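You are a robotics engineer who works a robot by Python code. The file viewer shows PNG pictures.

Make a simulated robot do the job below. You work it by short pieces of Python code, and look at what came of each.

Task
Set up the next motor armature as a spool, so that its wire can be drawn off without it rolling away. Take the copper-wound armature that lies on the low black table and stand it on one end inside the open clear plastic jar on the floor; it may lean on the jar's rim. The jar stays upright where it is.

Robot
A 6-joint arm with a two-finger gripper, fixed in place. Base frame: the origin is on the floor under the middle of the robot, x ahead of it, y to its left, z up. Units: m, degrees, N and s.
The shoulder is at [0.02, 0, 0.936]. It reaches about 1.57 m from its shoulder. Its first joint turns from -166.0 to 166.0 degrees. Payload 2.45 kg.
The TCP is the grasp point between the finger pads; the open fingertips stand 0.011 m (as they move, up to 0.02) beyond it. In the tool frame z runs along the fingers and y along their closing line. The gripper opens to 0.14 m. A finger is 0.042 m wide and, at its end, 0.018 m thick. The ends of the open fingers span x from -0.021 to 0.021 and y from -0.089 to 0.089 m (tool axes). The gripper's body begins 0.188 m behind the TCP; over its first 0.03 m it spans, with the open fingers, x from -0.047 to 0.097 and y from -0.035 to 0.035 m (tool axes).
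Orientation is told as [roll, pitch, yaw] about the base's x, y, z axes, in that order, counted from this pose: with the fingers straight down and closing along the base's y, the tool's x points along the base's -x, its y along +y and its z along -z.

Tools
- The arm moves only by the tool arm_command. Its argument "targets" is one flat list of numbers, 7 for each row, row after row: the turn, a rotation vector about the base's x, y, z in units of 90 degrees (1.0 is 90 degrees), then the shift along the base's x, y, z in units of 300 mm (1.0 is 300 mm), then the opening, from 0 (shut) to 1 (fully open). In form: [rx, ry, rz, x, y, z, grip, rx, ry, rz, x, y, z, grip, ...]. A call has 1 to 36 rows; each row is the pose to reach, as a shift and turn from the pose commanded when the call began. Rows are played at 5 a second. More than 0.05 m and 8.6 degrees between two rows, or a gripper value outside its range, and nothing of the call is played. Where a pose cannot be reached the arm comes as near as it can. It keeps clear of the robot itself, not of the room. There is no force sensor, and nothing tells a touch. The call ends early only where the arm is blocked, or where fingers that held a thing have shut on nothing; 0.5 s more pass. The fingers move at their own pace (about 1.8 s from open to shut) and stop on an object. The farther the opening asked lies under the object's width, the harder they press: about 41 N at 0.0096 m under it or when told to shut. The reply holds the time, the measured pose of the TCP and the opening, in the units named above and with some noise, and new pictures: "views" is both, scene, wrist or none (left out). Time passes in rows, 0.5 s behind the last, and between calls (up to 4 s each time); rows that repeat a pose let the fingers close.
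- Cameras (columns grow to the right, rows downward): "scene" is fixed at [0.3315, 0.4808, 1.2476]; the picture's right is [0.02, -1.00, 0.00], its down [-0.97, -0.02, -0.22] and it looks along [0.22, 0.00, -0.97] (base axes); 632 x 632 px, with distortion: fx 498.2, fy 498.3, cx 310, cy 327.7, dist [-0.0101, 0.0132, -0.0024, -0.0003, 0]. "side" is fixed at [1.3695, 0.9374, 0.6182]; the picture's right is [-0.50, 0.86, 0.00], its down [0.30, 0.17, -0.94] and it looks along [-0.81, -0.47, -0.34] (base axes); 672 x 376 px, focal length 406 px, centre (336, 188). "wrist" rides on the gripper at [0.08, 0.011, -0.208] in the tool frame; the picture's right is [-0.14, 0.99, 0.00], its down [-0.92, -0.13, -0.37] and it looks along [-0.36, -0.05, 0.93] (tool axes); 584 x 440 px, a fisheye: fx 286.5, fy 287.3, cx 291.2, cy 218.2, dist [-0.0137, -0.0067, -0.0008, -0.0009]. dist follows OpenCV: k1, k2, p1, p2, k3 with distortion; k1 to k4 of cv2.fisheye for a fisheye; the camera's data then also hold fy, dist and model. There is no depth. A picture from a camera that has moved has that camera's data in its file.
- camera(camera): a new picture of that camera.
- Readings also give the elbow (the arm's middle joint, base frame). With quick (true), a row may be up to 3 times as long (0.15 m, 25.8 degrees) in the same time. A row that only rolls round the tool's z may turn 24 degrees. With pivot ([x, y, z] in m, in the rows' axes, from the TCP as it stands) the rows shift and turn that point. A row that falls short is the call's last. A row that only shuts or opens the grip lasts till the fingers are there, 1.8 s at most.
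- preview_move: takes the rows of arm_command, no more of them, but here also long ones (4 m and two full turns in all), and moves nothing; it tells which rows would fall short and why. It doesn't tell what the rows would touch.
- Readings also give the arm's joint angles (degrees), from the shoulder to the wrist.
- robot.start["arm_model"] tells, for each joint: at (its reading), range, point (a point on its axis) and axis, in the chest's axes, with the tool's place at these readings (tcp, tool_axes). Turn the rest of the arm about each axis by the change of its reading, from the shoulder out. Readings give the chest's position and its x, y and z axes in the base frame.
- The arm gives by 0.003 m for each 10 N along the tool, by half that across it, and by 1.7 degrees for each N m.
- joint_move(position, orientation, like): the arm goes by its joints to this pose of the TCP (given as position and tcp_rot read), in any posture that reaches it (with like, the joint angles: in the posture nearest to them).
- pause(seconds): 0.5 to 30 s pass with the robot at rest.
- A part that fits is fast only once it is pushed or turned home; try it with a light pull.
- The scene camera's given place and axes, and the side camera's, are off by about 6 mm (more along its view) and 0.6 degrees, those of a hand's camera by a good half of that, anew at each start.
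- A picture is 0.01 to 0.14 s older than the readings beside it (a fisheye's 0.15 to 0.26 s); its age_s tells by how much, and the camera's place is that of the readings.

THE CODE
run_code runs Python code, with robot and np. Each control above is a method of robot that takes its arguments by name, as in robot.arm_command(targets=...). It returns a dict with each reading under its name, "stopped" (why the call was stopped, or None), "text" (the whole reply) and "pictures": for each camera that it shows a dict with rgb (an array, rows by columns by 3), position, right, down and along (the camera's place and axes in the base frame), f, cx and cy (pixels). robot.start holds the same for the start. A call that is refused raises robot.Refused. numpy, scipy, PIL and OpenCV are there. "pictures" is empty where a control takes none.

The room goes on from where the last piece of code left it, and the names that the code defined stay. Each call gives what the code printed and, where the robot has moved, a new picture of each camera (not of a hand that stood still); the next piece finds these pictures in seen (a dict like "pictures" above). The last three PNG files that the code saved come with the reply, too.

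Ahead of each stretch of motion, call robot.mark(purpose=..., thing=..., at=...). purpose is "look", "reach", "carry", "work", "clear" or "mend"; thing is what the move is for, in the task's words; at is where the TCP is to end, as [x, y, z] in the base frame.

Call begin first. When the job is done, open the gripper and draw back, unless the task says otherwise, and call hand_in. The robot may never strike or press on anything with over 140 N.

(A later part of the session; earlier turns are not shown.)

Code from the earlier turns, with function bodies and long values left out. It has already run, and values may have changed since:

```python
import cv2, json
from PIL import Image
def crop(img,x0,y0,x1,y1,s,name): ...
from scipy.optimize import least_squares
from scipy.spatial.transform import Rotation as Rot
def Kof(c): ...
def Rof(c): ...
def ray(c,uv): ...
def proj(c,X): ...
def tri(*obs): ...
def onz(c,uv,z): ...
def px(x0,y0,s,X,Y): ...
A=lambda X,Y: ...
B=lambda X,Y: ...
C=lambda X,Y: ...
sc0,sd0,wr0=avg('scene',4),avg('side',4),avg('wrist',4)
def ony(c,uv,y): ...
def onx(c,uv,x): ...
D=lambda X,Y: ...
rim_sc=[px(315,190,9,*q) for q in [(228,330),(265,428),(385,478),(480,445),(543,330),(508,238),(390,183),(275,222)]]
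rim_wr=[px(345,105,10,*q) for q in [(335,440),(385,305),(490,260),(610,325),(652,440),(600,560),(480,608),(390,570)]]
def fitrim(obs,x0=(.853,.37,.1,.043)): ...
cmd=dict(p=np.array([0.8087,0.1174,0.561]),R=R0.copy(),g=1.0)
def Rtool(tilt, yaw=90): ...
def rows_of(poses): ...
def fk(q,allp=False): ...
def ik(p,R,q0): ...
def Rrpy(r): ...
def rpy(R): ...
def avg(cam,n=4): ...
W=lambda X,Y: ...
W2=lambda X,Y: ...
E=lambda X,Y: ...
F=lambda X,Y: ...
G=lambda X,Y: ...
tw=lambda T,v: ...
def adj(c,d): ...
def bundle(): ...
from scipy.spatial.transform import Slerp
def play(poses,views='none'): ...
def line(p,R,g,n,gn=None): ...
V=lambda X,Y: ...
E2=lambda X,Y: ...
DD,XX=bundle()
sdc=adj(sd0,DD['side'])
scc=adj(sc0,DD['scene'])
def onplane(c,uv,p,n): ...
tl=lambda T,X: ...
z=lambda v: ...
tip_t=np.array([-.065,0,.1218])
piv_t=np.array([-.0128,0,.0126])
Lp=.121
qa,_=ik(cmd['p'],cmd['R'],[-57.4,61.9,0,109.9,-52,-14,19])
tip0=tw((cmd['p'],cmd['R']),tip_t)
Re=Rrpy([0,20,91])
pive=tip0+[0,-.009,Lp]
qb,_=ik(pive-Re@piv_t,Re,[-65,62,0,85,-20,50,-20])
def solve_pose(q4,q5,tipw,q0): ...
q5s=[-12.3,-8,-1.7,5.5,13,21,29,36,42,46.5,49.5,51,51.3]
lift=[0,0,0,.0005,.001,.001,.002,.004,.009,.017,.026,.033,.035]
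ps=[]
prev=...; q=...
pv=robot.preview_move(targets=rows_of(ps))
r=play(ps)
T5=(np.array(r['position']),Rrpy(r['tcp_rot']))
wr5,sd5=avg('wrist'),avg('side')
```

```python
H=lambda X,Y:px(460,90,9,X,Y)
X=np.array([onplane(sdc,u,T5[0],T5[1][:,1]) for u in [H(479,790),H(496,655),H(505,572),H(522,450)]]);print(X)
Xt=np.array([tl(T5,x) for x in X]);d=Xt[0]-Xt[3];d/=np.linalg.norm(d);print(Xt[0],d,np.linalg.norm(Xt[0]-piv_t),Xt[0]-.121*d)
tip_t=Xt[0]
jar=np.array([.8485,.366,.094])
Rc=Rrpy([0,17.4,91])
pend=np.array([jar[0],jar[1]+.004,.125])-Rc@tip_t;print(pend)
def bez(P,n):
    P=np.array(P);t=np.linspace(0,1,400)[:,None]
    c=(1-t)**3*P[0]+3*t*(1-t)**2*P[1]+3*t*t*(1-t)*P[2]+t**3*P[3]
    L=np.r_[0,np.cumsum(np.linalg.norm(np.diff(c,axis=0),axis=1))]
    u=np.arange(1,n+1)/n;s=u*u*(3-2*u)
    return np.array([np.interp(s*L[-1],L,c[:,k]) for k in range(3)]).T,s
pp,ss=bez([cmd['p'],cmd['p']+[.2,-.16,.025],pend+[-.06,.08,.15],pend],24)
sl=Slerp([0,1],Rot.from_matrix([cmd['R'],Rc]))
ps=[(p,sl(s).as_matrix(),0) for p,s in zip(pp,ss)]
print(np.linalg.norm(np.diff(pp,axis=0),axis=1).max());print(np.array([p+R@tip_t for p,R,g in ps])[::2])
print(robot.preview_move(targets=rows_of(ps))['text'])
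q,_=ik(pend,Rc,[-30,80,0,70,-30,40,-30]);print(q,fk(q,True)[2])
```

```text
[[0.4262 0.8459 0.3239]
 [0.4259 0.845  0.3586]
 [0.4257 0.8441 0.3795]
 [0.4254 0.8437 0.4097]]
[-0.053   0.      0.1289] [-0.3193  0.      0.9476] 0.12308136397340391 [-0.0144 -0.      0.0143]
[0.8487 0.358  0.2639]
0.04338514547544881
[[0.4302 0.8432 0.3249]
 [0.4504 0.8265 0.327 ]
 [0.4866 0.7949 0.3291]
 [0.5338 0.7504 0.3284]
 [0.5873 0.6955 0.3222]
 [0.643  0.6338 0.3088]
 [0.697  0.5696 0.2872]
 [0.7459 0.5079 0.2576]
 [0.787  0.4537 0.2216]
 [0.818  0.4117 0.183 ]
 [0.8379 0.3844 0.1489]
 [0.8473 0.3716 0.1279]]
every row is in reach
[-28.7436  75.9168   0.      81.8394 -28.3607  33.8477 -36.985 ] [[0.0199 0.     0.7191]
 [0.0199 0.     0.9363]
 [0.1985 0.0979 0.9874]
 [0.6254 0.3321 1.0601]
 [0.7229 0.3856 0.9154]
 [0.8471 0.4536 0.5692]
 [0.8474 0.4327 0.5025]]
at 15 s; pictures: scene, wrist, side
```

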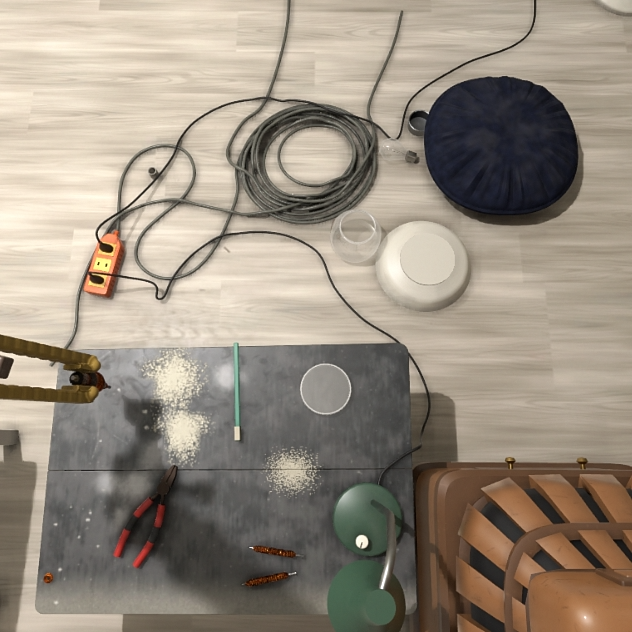

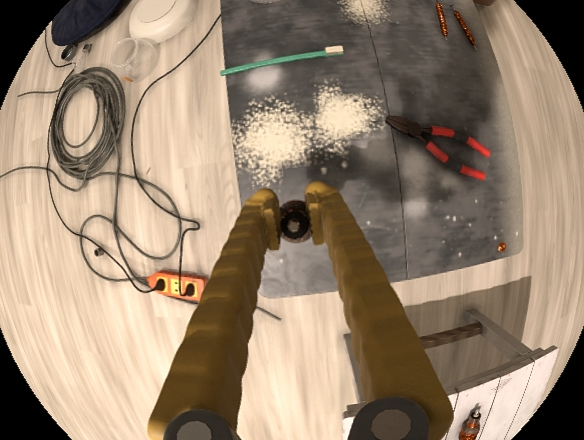

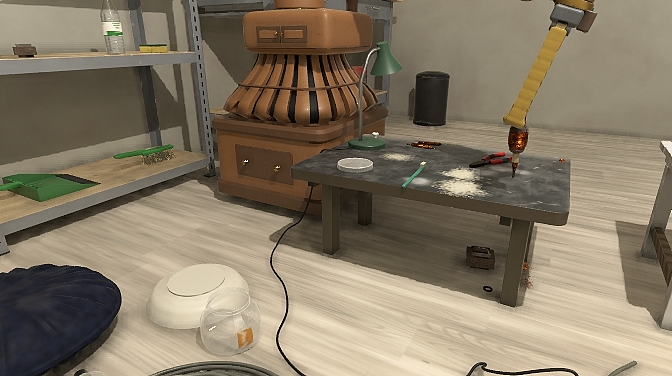

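```python
robot.mark(purpose='carry',thing='copper-wound armature',at=[.848,.335,.137])
r=play(ps)
T6=(np.array(r['position']),Rrpy(r['tcp_rot']))
wr6,sd6,sc6=avg('wrist'),avg('side'),avg('scene')
crop(wr6['rgb'],225,145,365,285,7,'a.png')
crop(sd6['rgb'],170,205,285,365,7,'b.png')
crop(sc6['rgb'],305,160,415,280,8,'c.png')
```

```text
time: 20.4
position: [0.8483, 0.3581, 0.2619]
tcp_rot: [-0.1, 17.6, 91.1]
finger_gap: 0.0216
joint angles: [-28.9, 75.9, 0.0, 81.8, -28.6, 33.9, -36.8]
elbow: [0.6204, 0.3328, 1.0641]
joints allow a turn about the tool's z of: [210.0, -130.0]
chest position: [0.0004, 0.0002, 0.9357]
chest axes: [[1.0, -0.0002, -0.0002], [0.0002, 1.0, -0.0001], [0.0002, 0.0001, 1.0]]
at 20 s; pictures: scene, wrist, side, a.png, b.png, c.png
```

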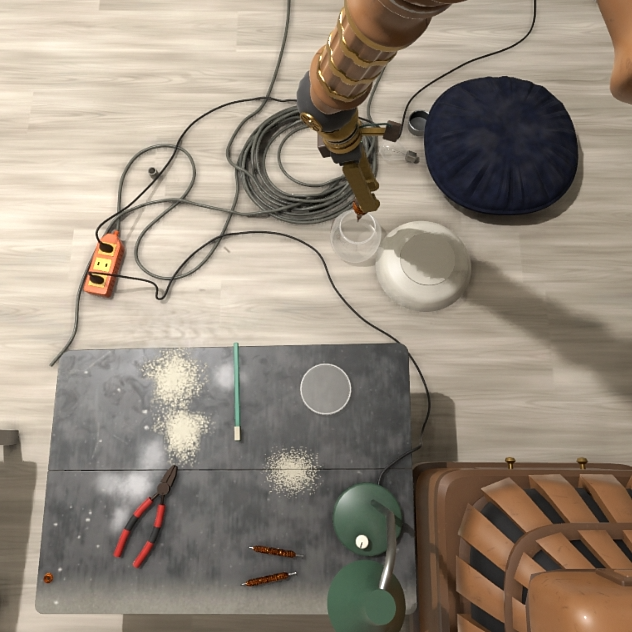

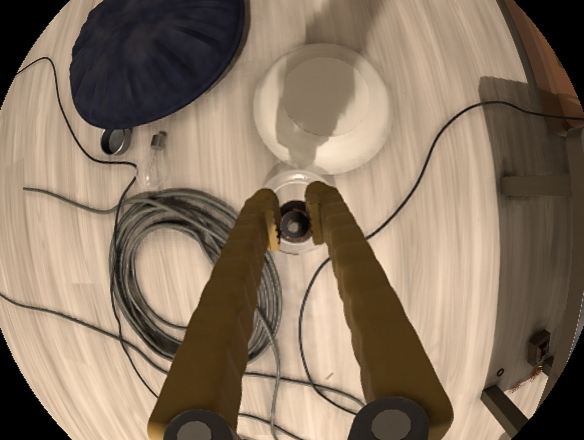

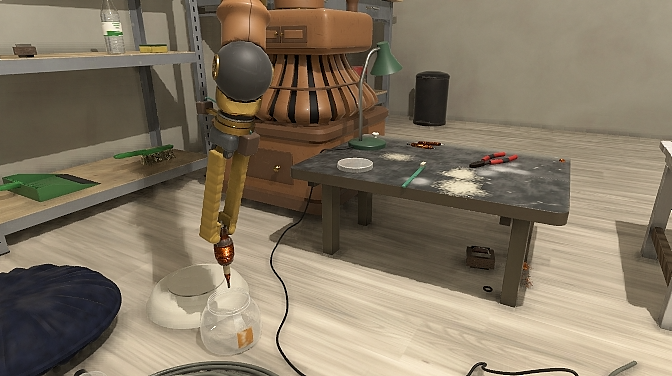

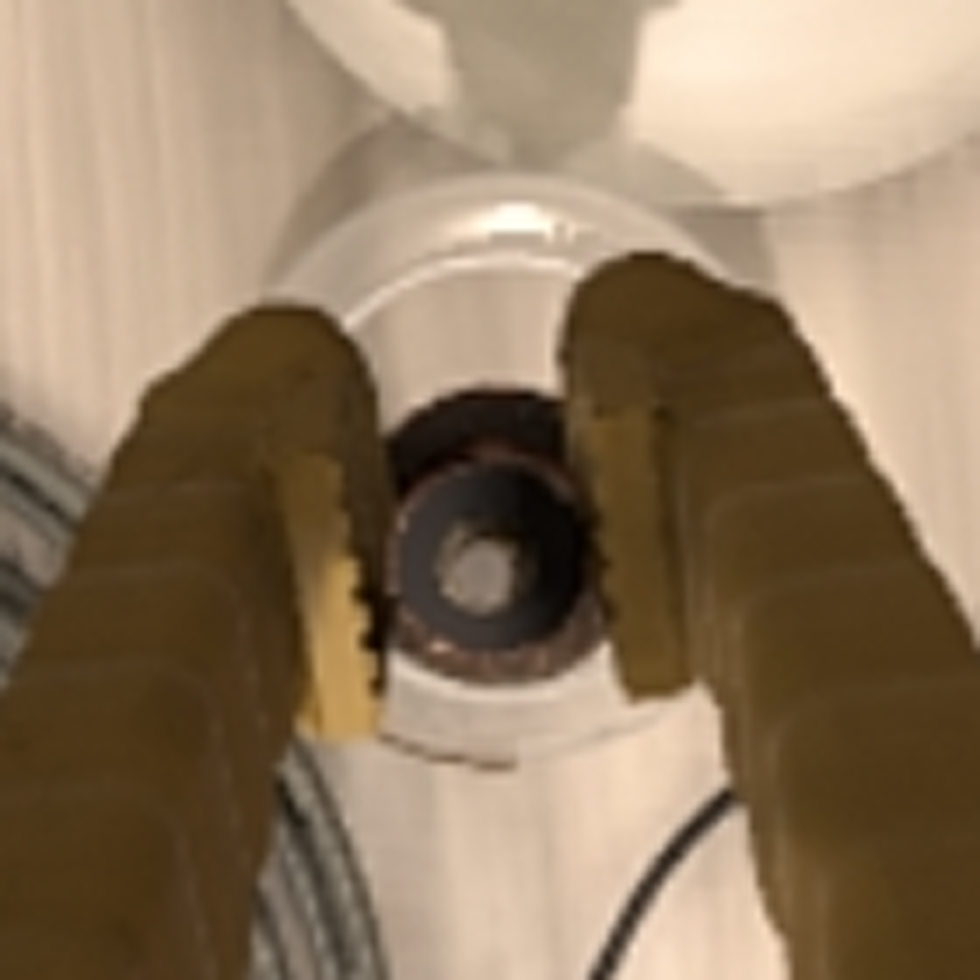

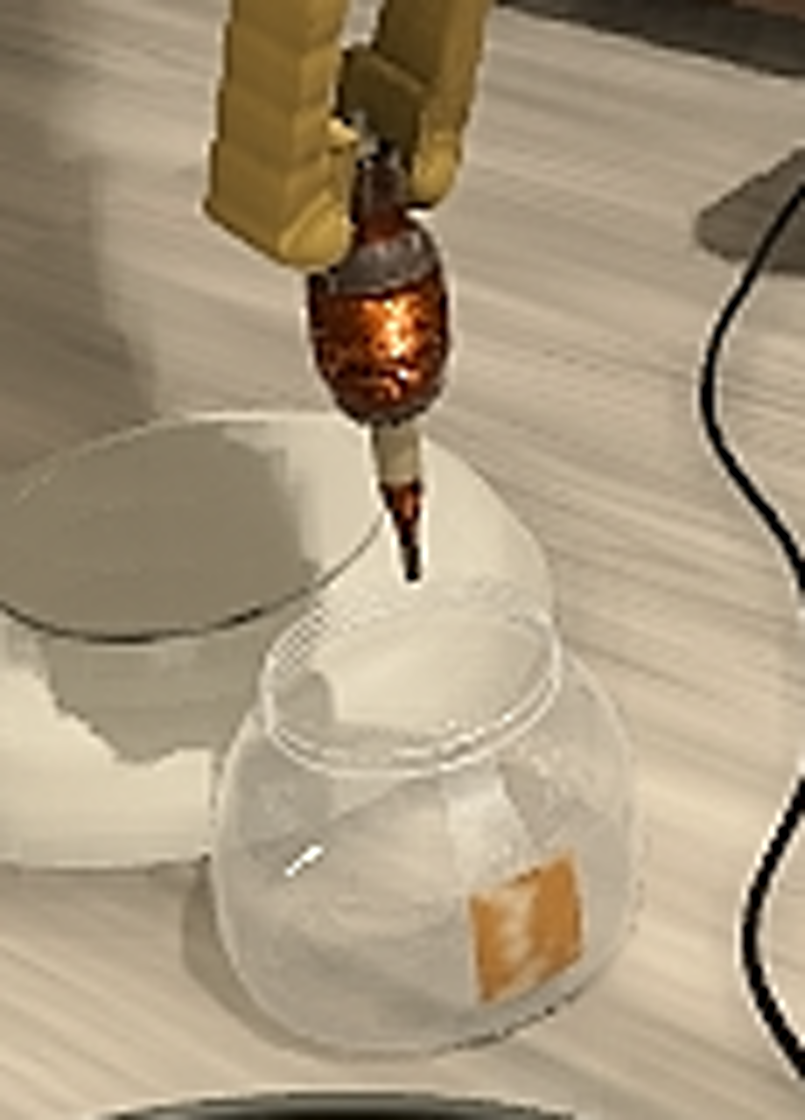

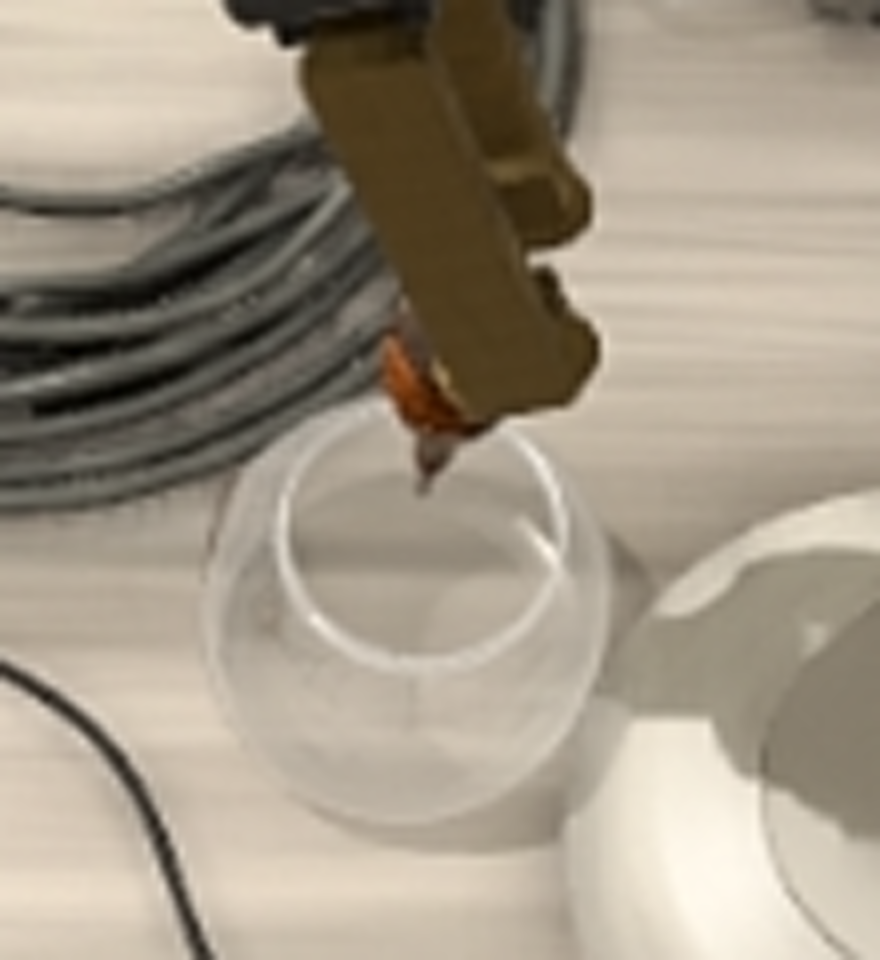

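```python
K1=lambda X,Y:px(225,145,7,X,Y);K2=lambda X,Y:px(170,205,7,X,Y);K3=lambda X,Y:px(305,160,8,X,Y)
w6=adj(wr6,DD['wrist']);w0=adj(wr0,DD['wrist'])
rim_w6=[K1(*q) for q in [(352,318),(420,275),(510,258),(570,266),(400,668),(490,693),(560,688)]]
rim_sd6=[K2(*q) for q in [(265,690),(300,738),(370,755),(450,742),(520,705),(557,645),(520,592),(450,582),(370,595),(295,635)]]
print(fitrim([(scc,rim_sc),(sdc,rim_sd6)]))
print(fitrim([(scc,rim_sc),(sdc,rim_sd6),(w6,rim_w6),(w0,rim_wr)]))
print(fitrim([(sdc,rim_sd6),(w6,rim_w6)]))
print('tip',tri((scc,K3(421,494)),(sdc,K2(413,580))),tw(T6,tip_t),onplane(sdc,K2(413,580),T6[0],T6[1][:,1]))
print('top',tri((w6,K1(478,577)),(sdc,K2(366,140))))
print('finger',tri((scc,K3(556,210)),(sdc,K2(238,190))),tw(T6,[.012,-.02,.011]))
print(proj(sdc,[tw(T6,[-.012,-.02,.011]),tw(T6,[-.012,.02,.011])]),K2(313,236),K2(425,172))
print(proj(scc,[tw(T6,[.012,-.02,.011]),tw(T6,[.012,.02,.011])]),K3(558,210),K3(566,348))
def overlay(c,img,box,s,name,circles=(),points=()):
    x0,y0,x1,y1=box;im=cv2.resize(img[y0:y1,x0:x1],None,fx=s,fy=s,interpolation=cv2.INTER_CUBIC).copy()
    a=np.linspace(0,2*np.pi,40)
    for (x,y,z,r_),col in circles:
        u=(proj(c,np.c_[x+r_*np.cos(a),y+r_*np.sin(a),z+0*a])-[x0,y0]+.5)*s-.5
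        for q in u: cv2.circle(im,tuple(int(v) for v in q),2,col,-1)
    for X in points:
        u=(proj(c,X)[0]-[x0,y0]+.5)*s-.5;cv2.circle(im,tuple(int(v) for v in u),4,(0,200,255),-1)
    Image.fromarray(im).save(name)
rim,_=fitrim([(scc,rim_sc),(sdc,rim_sd6),(w6,rim_w6),(w0,rim_wr)])
cs=[(rim,(255,0,0)),((rim[0],rim[1],0,.05),(0,0,255)),((rim[0],rim[1],.04,.065),(0,160,0))]
overlay(sdc,sd6['rgb'],(170,205,285,365),7,'b.png',cs,[tw(T6,tip_t)])
overlay(scc,sc6['rgb'],(305,160,415,280),8,'c.png',cs,[tw(T6,tip_t)])
overlay(w6,wr6['rgb'],(225,145,365,285),7,'a.png',cs,[tw(T6,tip_t)])
```

```text
(array([0.8486, 0.3655, 0.0935, 0.0434]), np.float64(0.0006512165504189761))
(array([0.8485, 0.3658, 0.0936, 0.0434]), np.float64(0.0008128337672474993))
(array([0.8494, 0.3664, 0.0943, 0.0434]), np.float64(0.0006638722205863045))
tip (array([0.8473, 0.3683, 0.1237]), [0.00018602958025237218, 0.00018602958025237985]) [0.8483 0.3697 0.123 ] [0.8483 0.3696 0.1247]
top (array([0.8484, 0.3685, 0.2707]), [0.00155533008583309, 0.0015553300858330615])
finger (array([0.8696, 0.3427, 0.2575]), [0.0017197176136149943, 0.0017197176136149249]) [0.8686 0.3437 0.2551]
[[214.2163 238.7818]
 [228.4084 230.8513]] (214.28571428571428, 238.28571428571428) (230.28571428571428, 229.14285714285714)
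[[374.0487 186.1775]
 [374.7912 203.3308]] (374.3125, 185.8125) (375.3125, 203.0625)
at 20 s; pictures: b.png, c.png, a.png
```

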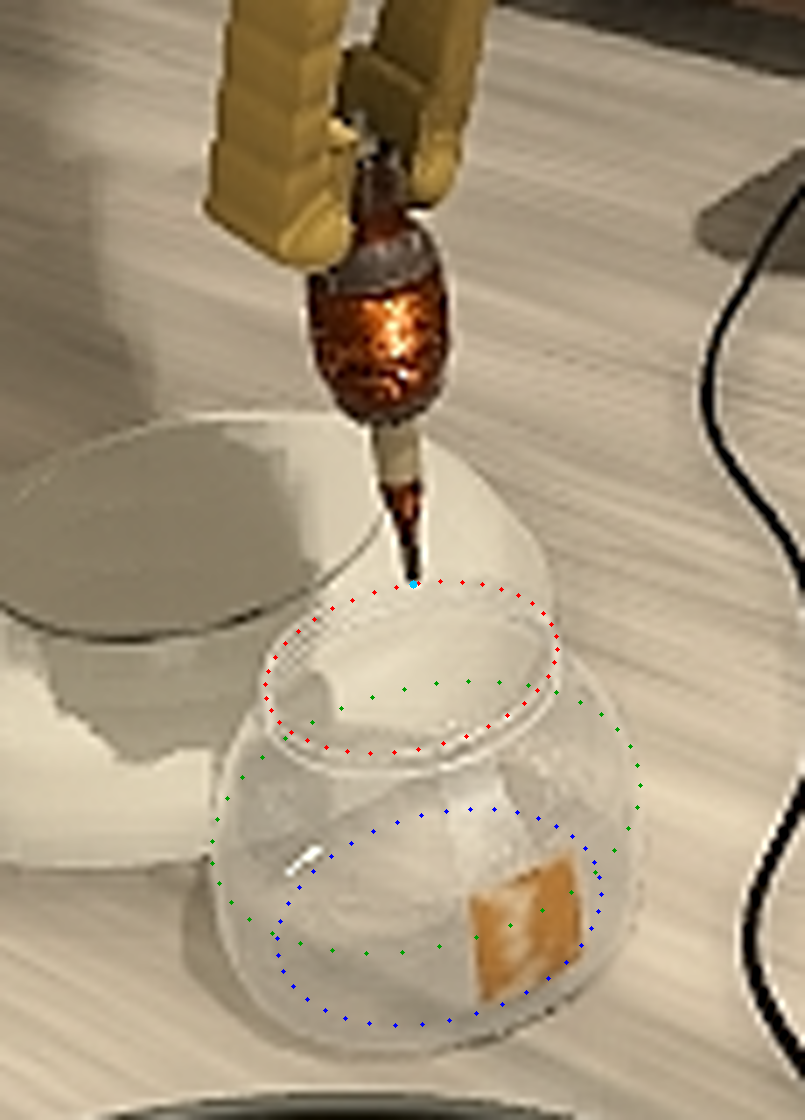

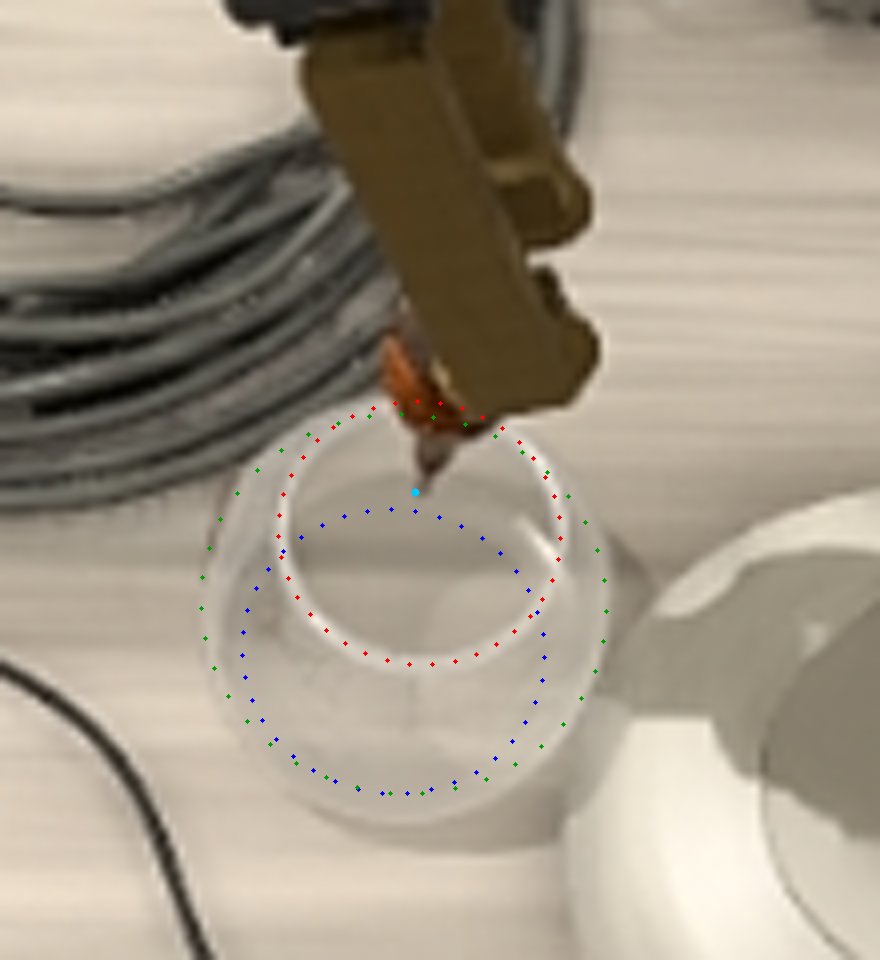

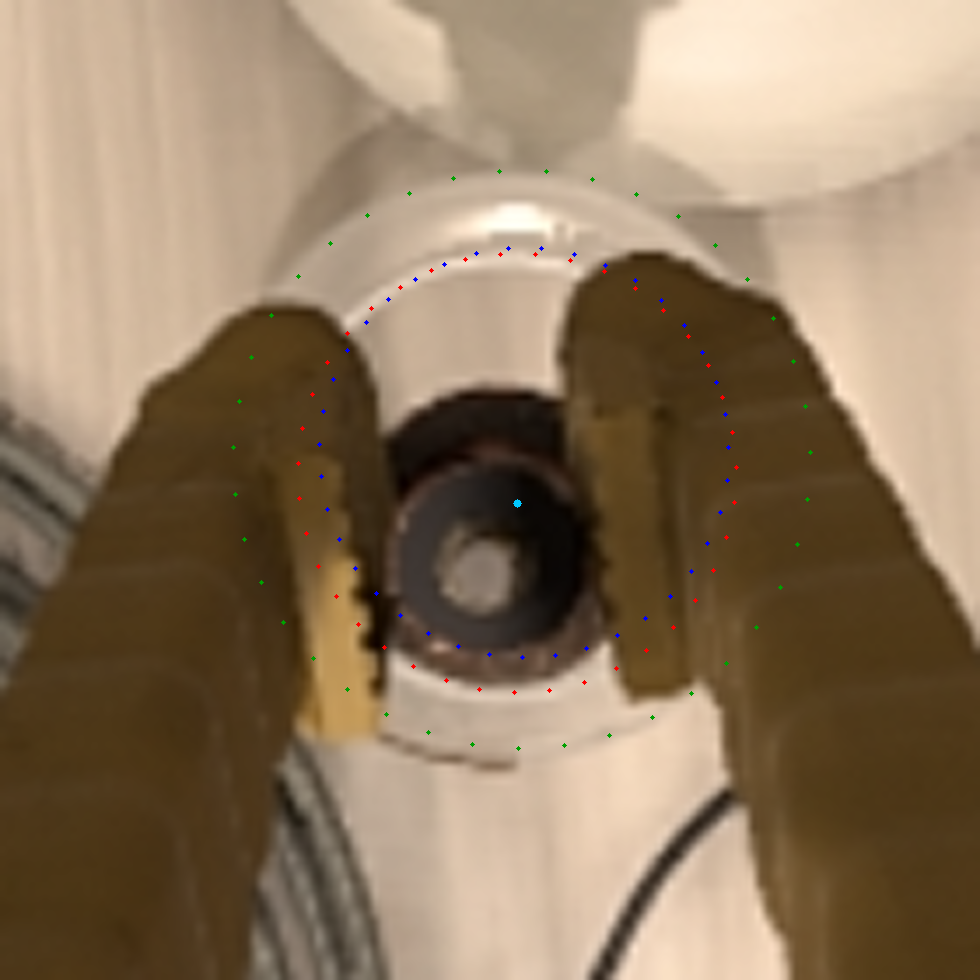

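```python
tipnow=np.array([.848,.369,.1237]);foot=np.array([.8485,.3715,.001])
pdown=cmd['p']+foot-tipnow
ps=line(pdown,Rc,0,11)
Lp=.123;ld=np.array([np.cos(np.radians(91)),np.sin(np.radians(91)),0])
def leanpose(a):
    a=np.radians(a);return pdown-ld*Lp*np.sin(a)+np.array([0,0,-Lp*(1-np.cos(a))+.0025*np.sin(a)])
for i in range(1,7):
    t=i/6;ps.append((leanpose(15.5*t*t*(3-2*t)),Rc,0))
print(pdown,ps[-1][0])
robot.mark(purpose='carry',thing='copper-wound armature',at=ps[-1][0].tolist())
r=play(ps)
T7=(np.array(r['position']),Rrpy(r['tcp_rot']))
def look():
    w,s,c=avg('wrist'),avg('side'),avg('scene')
    crop(w['rgb'],215,150,385,320,6,'a.png')
    crop(s['rgb'],170,235,285,365,8,'b.png')
    crop(c['rgb'],305,160,415,280,8,'c.png')
    return w,s,c
wr7,sd7,sc7=look()
```

```text
[0.8492 0.3605 0.1412] [0.8498 0.3276 0.1374]
time: 24.1
position: [0.8493, 0.3275, 0.1392]
tcp_rot: [0.1, 17.1, 91.1]
finger_gap: 0.0216
joint angles: [-27.1, 85.0, 0.0, 75.6, -31.1, 30.9, -35.5]
elbow: [0.6469, 0.3238, 0.949]
joints allow a turn about the tool's z of: [200.0, -130.0]
chest position: [0.0003, 0.0002, 0.9357]
chest axes: [[1.0, -0.0002, -0.0001], [0.0002, 1.0, -0.0001], [0.0001, 0.0001, 1.0]]
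at 24 s; pictures: scene, wrist, side, a.png, b.png, c.png
```

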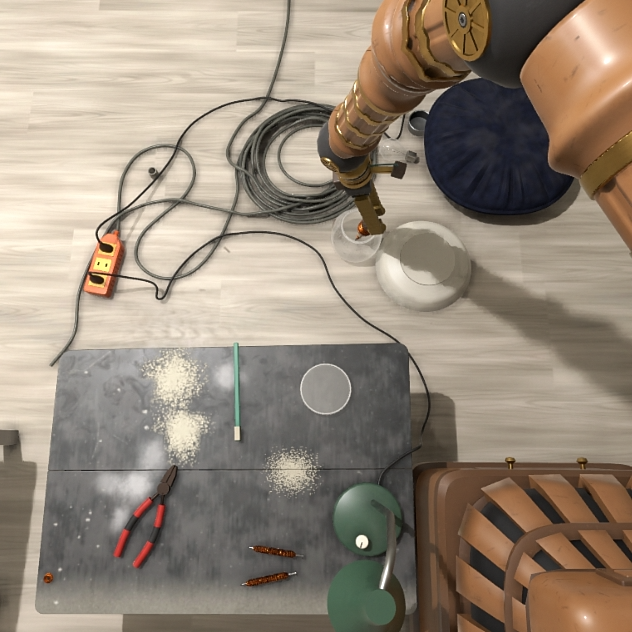

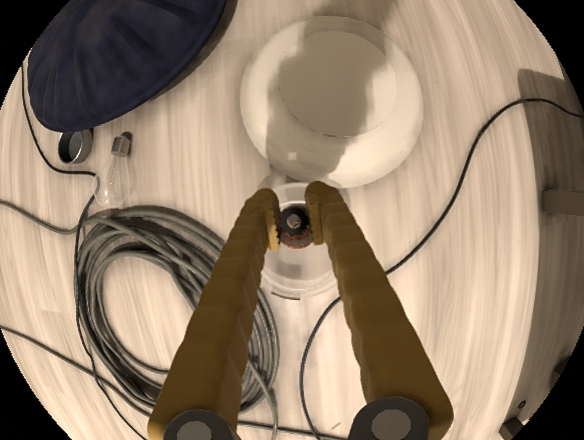

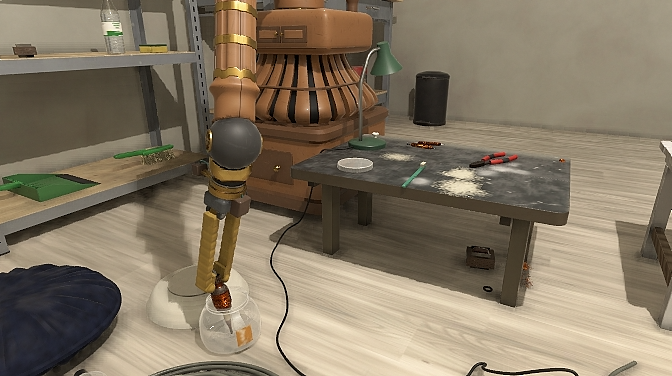

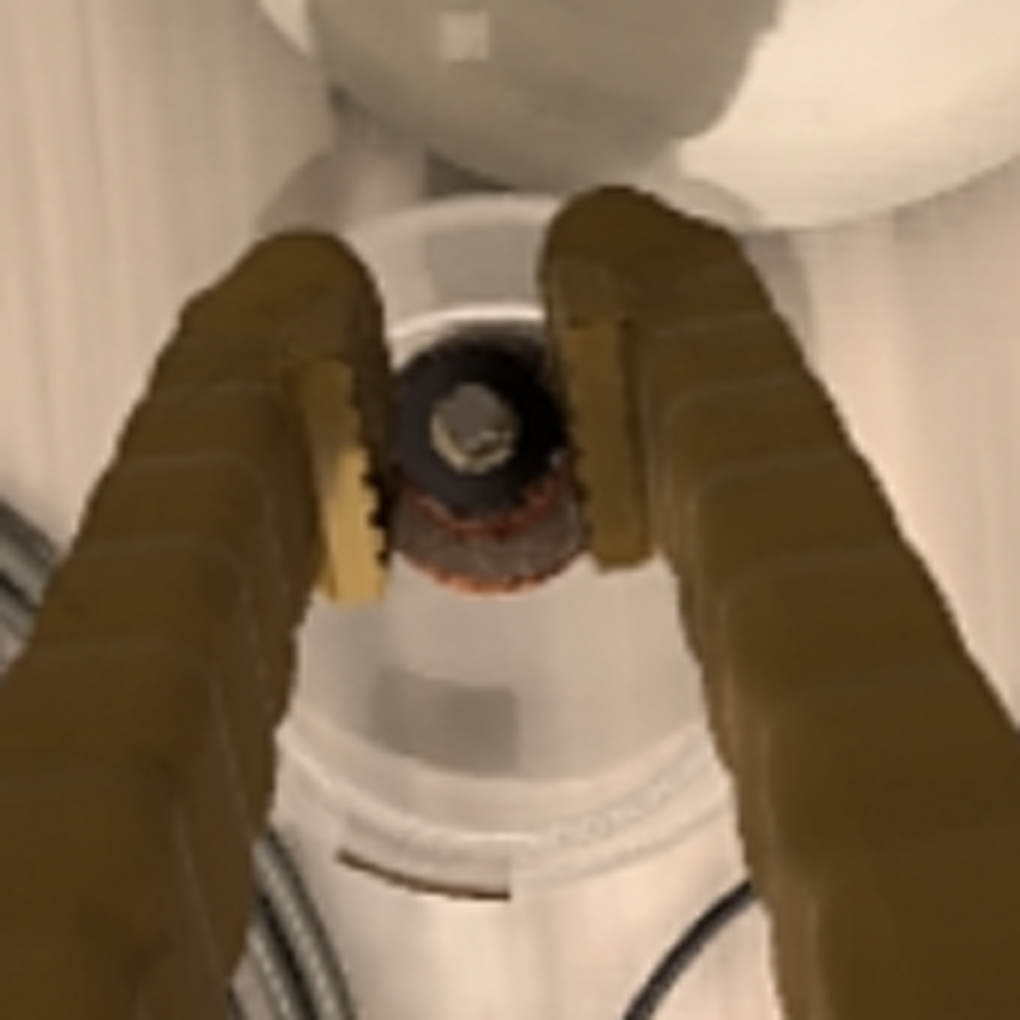

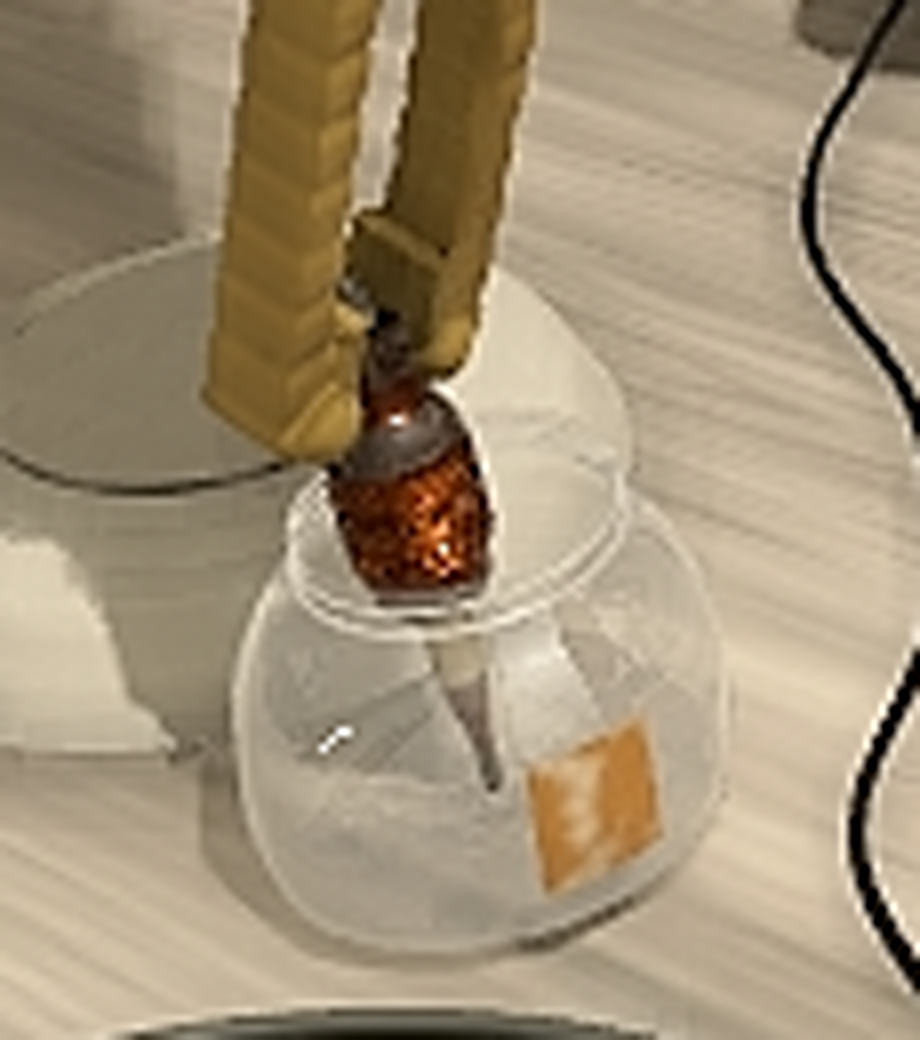

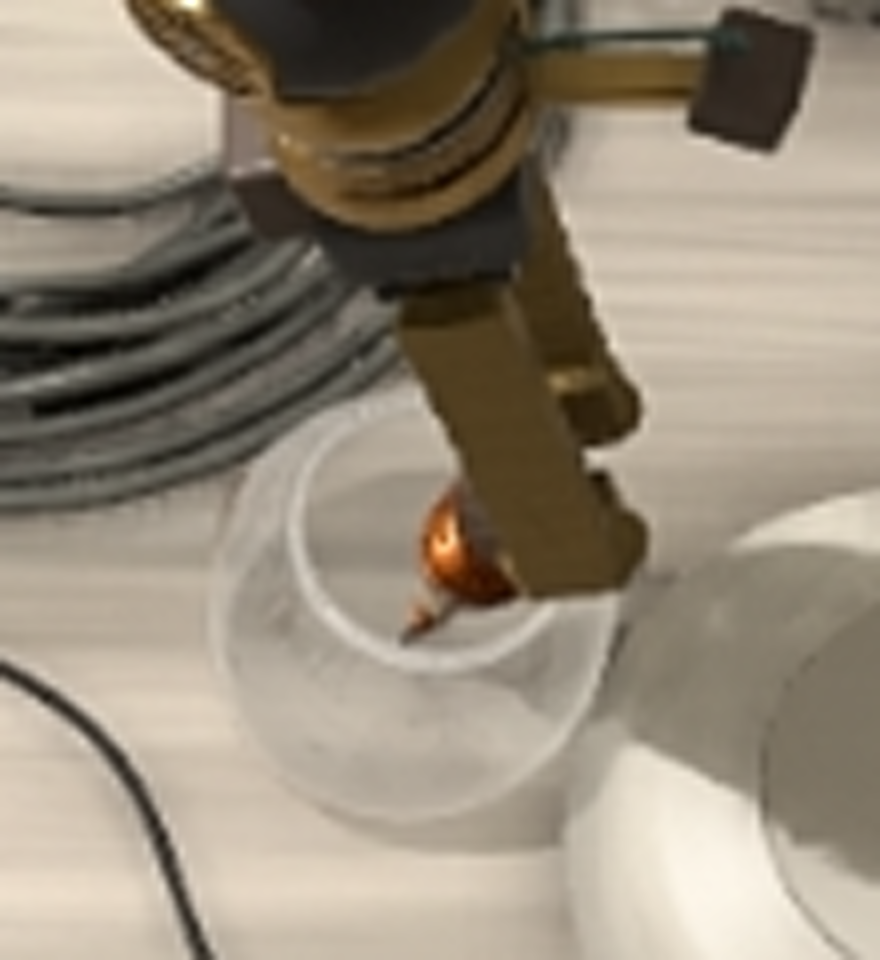

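```python
L1=lambda X,Y:px(215,150,6,X,Y);L2=lambda X,Y:px(170,235,8,X,Y)
w7=adj(wr7,DD['wrist'])
tp=tri((scc,K3(402,643)),(sdc,L2(495,792)));print('tip',tp,onplane(sdc,L2(495,792),T7[0],T7[1][:,1]))
top=tri((w7,L1(472,415)),(sdc,L2(366,305)));print('top',top)
d=top[0]-tp[0];print(d,np.linalg.norm(d),np.degrees(np.arccos(d[2]/np.linalg.norm(d))), tl(T7,tp[0]), np.linalg.norm(tl(T7,tp[0])-piv_t))
print(fitrim([(scc,[K3(*q) for q in [(296,525),(325,612),(430,665),(500,648),(545,612),(320,450),(400,403)]]),(w7,[L1(*q) for q in [(400,333),(490,310),(535,313),(290,745),(380,815),(490,838),(600,812),(690,750)]]),(sdc,[L2(*q) for q in [(290,535),(330,592),(420,611),(520,588),(590,540),(622,480),(580,420),(510,408)]])]))
def pair(a,b,box,s,name):
    x0,y0,x1,y1=box
    g=[cv2.resize(cv2.cvtColor(i[y0:y1,x0:x1],cv2.COLOR_RGB2GRAY),None,fx=s,fy=s,interpolation=cv2.INTER_CUBIC).astype(float) for i in (a,b)]
    g=[np.clip((x-np.median(x))*3+128,0,255).astype(np.uint8) for x in g]
    Image.fromarray(np.dstack([g[0],g[1],g[1]])).save(name)
pair(sd6['rgb'],sd7['rgb'],(185,270,280,365),10,'a.png')
pair(sc6['rgb'],sc7['rgb'],(315,190,405,280),10,'b.png')
```

```text
tip (array([0.8497, 0.3635, 0.0035]), [0.0002574430441137586, 0.00025744304411387536]) [0.8484 0.3624 0.002 ]
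top (array([0.8481, 0.332 , 0.1486]), [0.0017611960638550857, 0.001761196063854956])
[-0.0016 -0.0315  0.1451] 0.14852114462496366 12.261076355348637 [-0.0743 -0.0013  0.1192] 0.12303679329419813
(array([0.8489, 0.3612, 0.0967, 0.0433]), np.float64(0.0014647478759310809))
at 24 s; pictures: a.png, b.png
```

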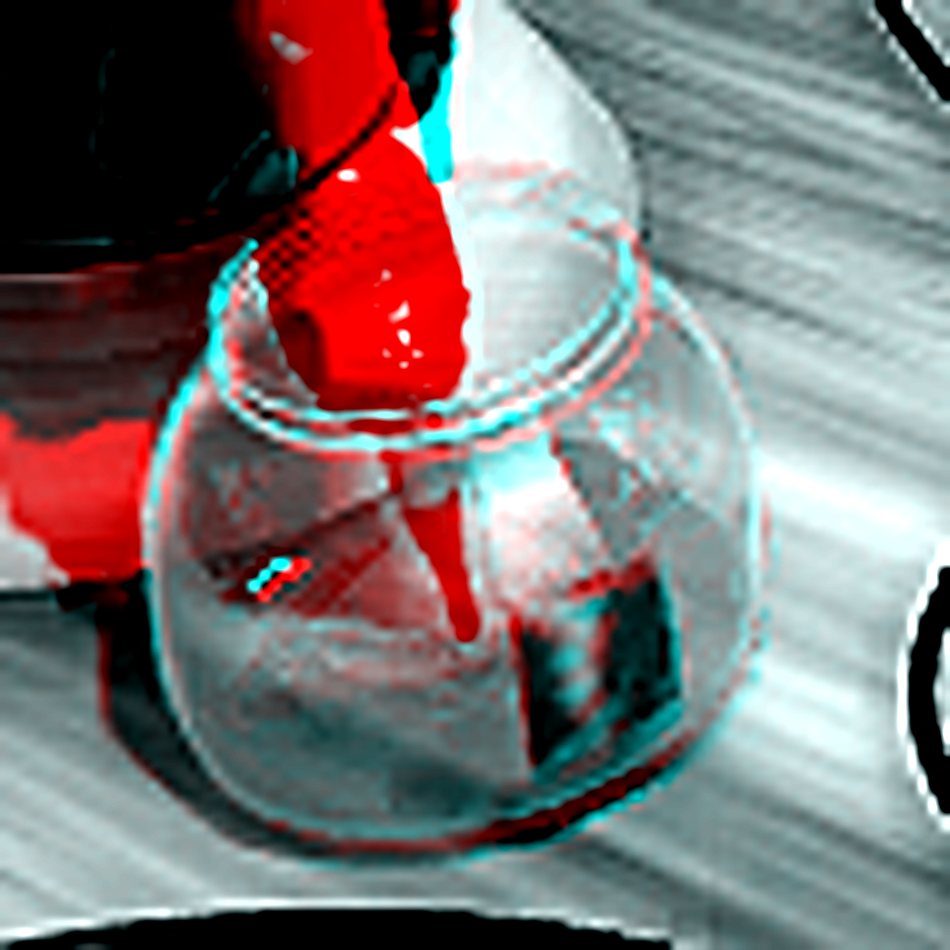

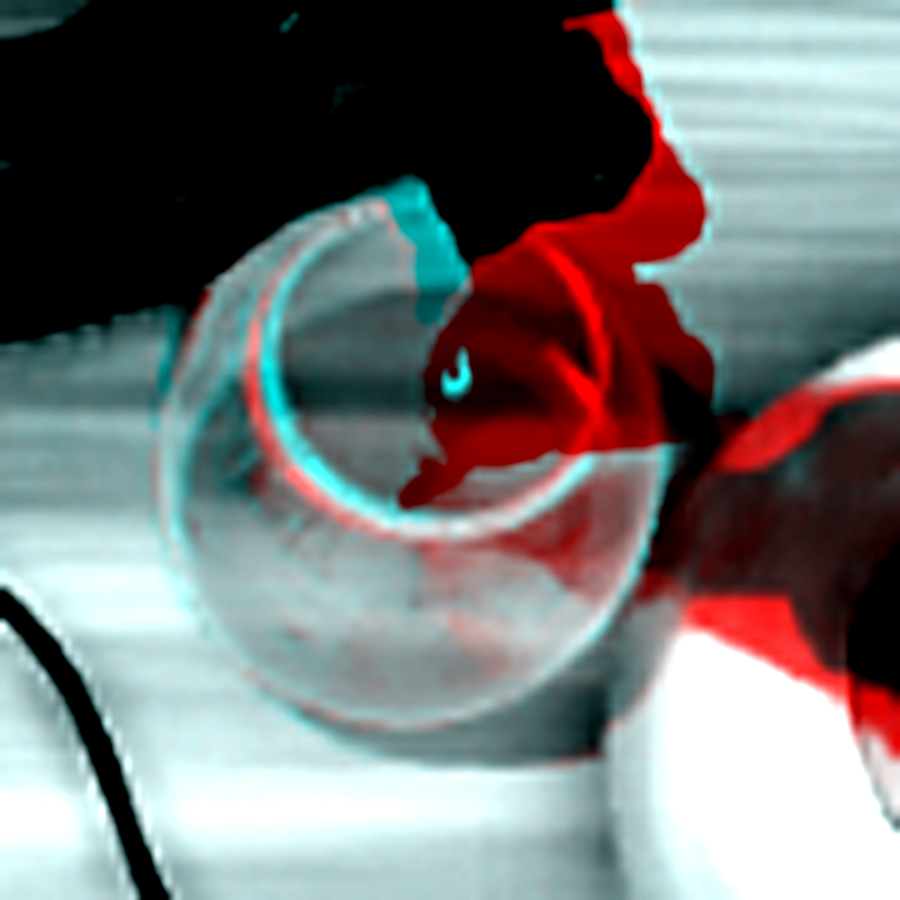

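```python
pb=cmd['p']+[0,.006,0]
robot.mark(purpose='mend',thing='clear plastic jar',at=pb.tolist())
r=play(line(pb,Rc,0,3))
T8=(np.array(r['position']),Rrpy(r['tcp_rot']))
wr8,sd8,sc8=look()
pair(sd6['rgb'],sd8['rgb'],(185,270,280,365),10,'b.png')
pair(sc6['rgb'],sc8['rgb'],(315,190,405,280),10,'c.png')
```

```text
time: 24.9
position: [0.8492, 0.334, 0.1393]
tcp_rot: [0.0, 17.7, 91.1]
finger_gap: 0.0216
joint angles: [-27.5, 85.3, 0.0, 75.0, -31.2, 31.5, -35.2]
elbow: [0.6456, 0.3248, 0.9471]
joints allow a turn about the tool's z of: [200.0, -130.0]
chest position: [0.0003, 0.0002, 0.9357]
chest axes: [[1.0, -0.0002, -0.0001], [0.0002, 1.0, -0.0001], [0.0001, 0.0001, 1.0]]
at 25 s; pictures: scene, wrist, side, a.png, b.png, c.png
```

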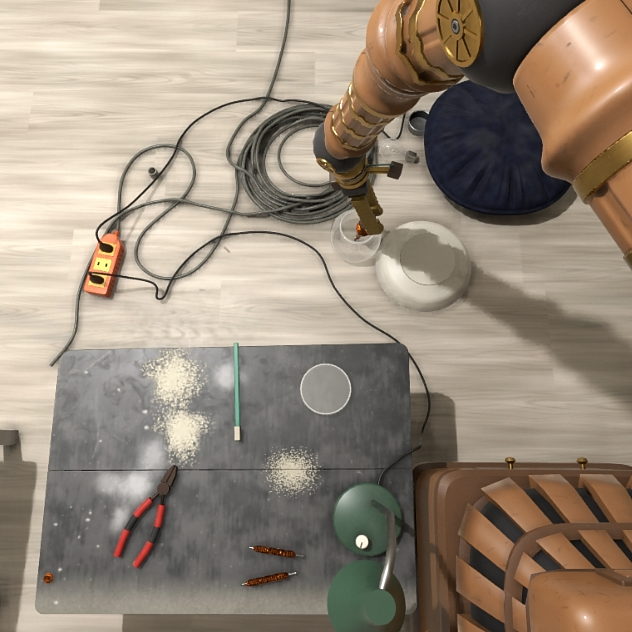

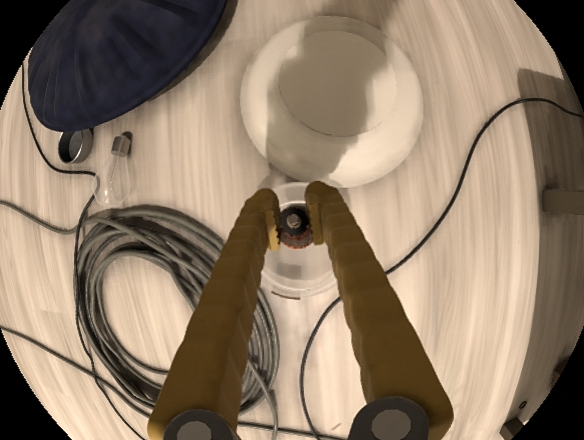

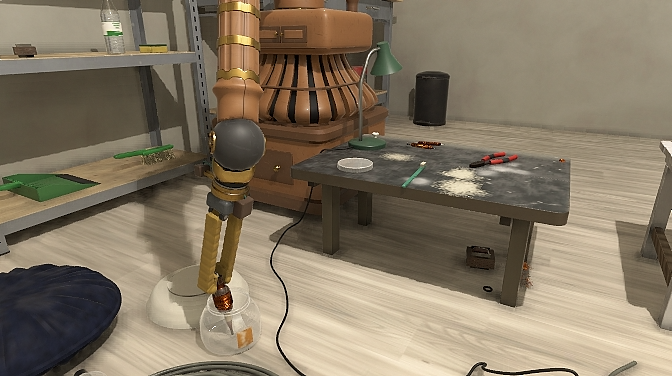

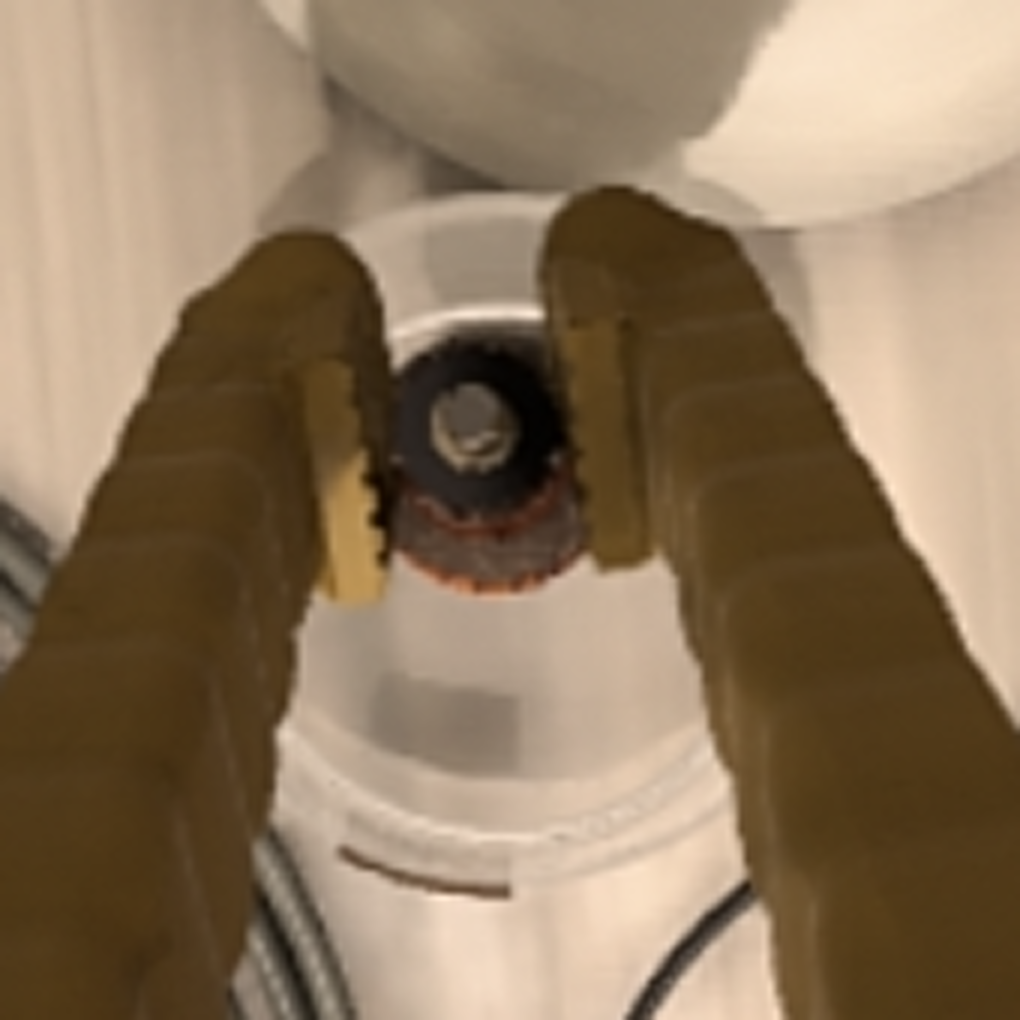

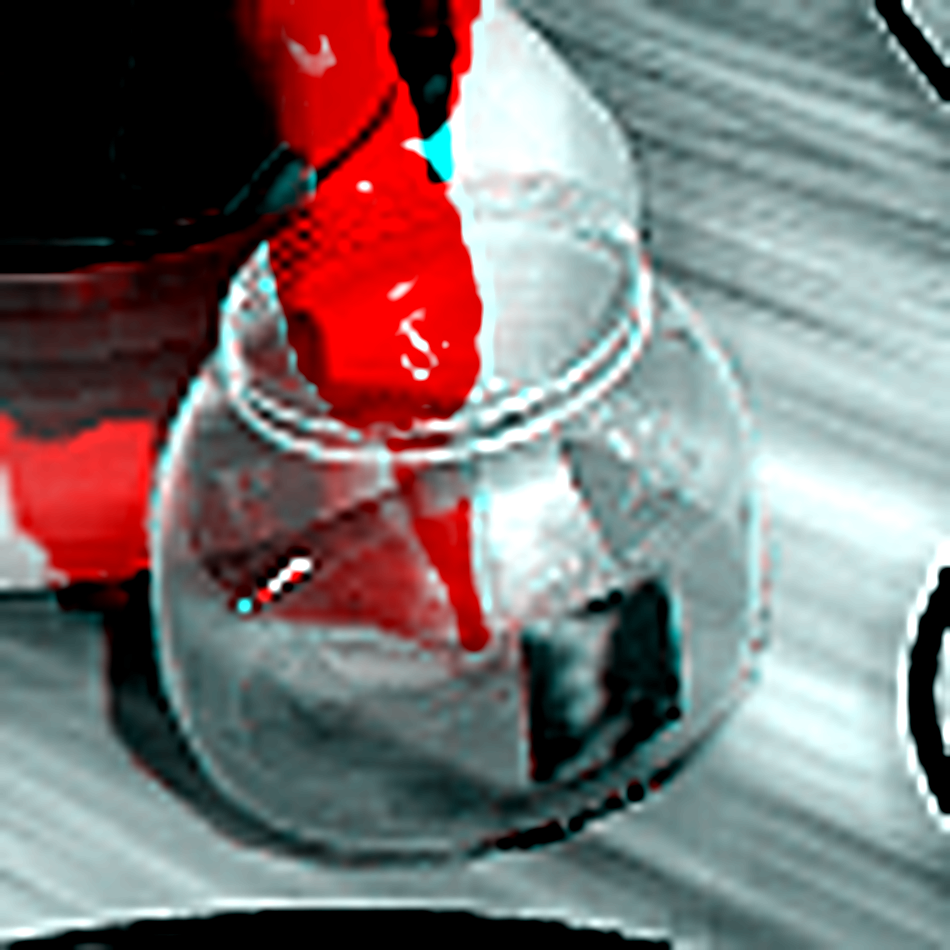

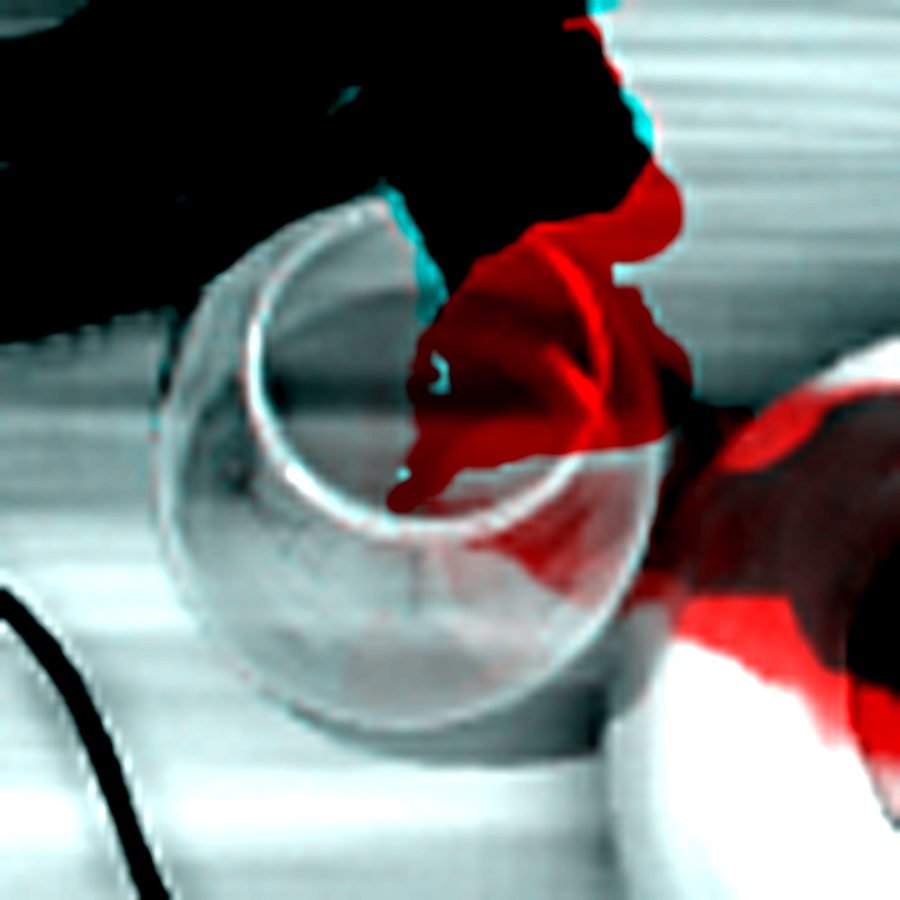

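```python
pr=cmd['p']-.15*Rc[:,2]
robot.mark(purpose='clear',thing='copper-wound armature',at=pr.tolist())
p_=cmd['p'].copy()
ps=[(p_,Rc,g) for g in (.10,.14,.18,.23,.29,.35,.41)]
for i in range(1,10):
    t=i/9;s=t*t*(3-2*t);ps.append((p_+(pr-p_)*s,Rc,min(1,.41+.075*i)))
r=play(ps)
wr9,sd9,sc9=look()
```

```text
time: 29.1
position: [0.8483, 0.3787, 0.282]
tcp_rot: [-0.3, 17.4, 91.1]
finger_gap: 0.1395
joint angles: [-29.9, 74.9, 0.0, 81.5, -27.2, 35.1, -37.3]
elbow: [0.6174, 0.3456, 1.076]
joints allow a turn about the tool's z of: [210.0, -130.0]
chest position: [0.0003, 0.0002, 0.9357]
chest axes: [[1.0, -0.0002, -0.0001], [0.0002, 1.0, -0.0001], [0.0001, 0.0001, 1.0]]
at 29 s; pictures: scene, wrist, side, a.png, b.png, c.png
```

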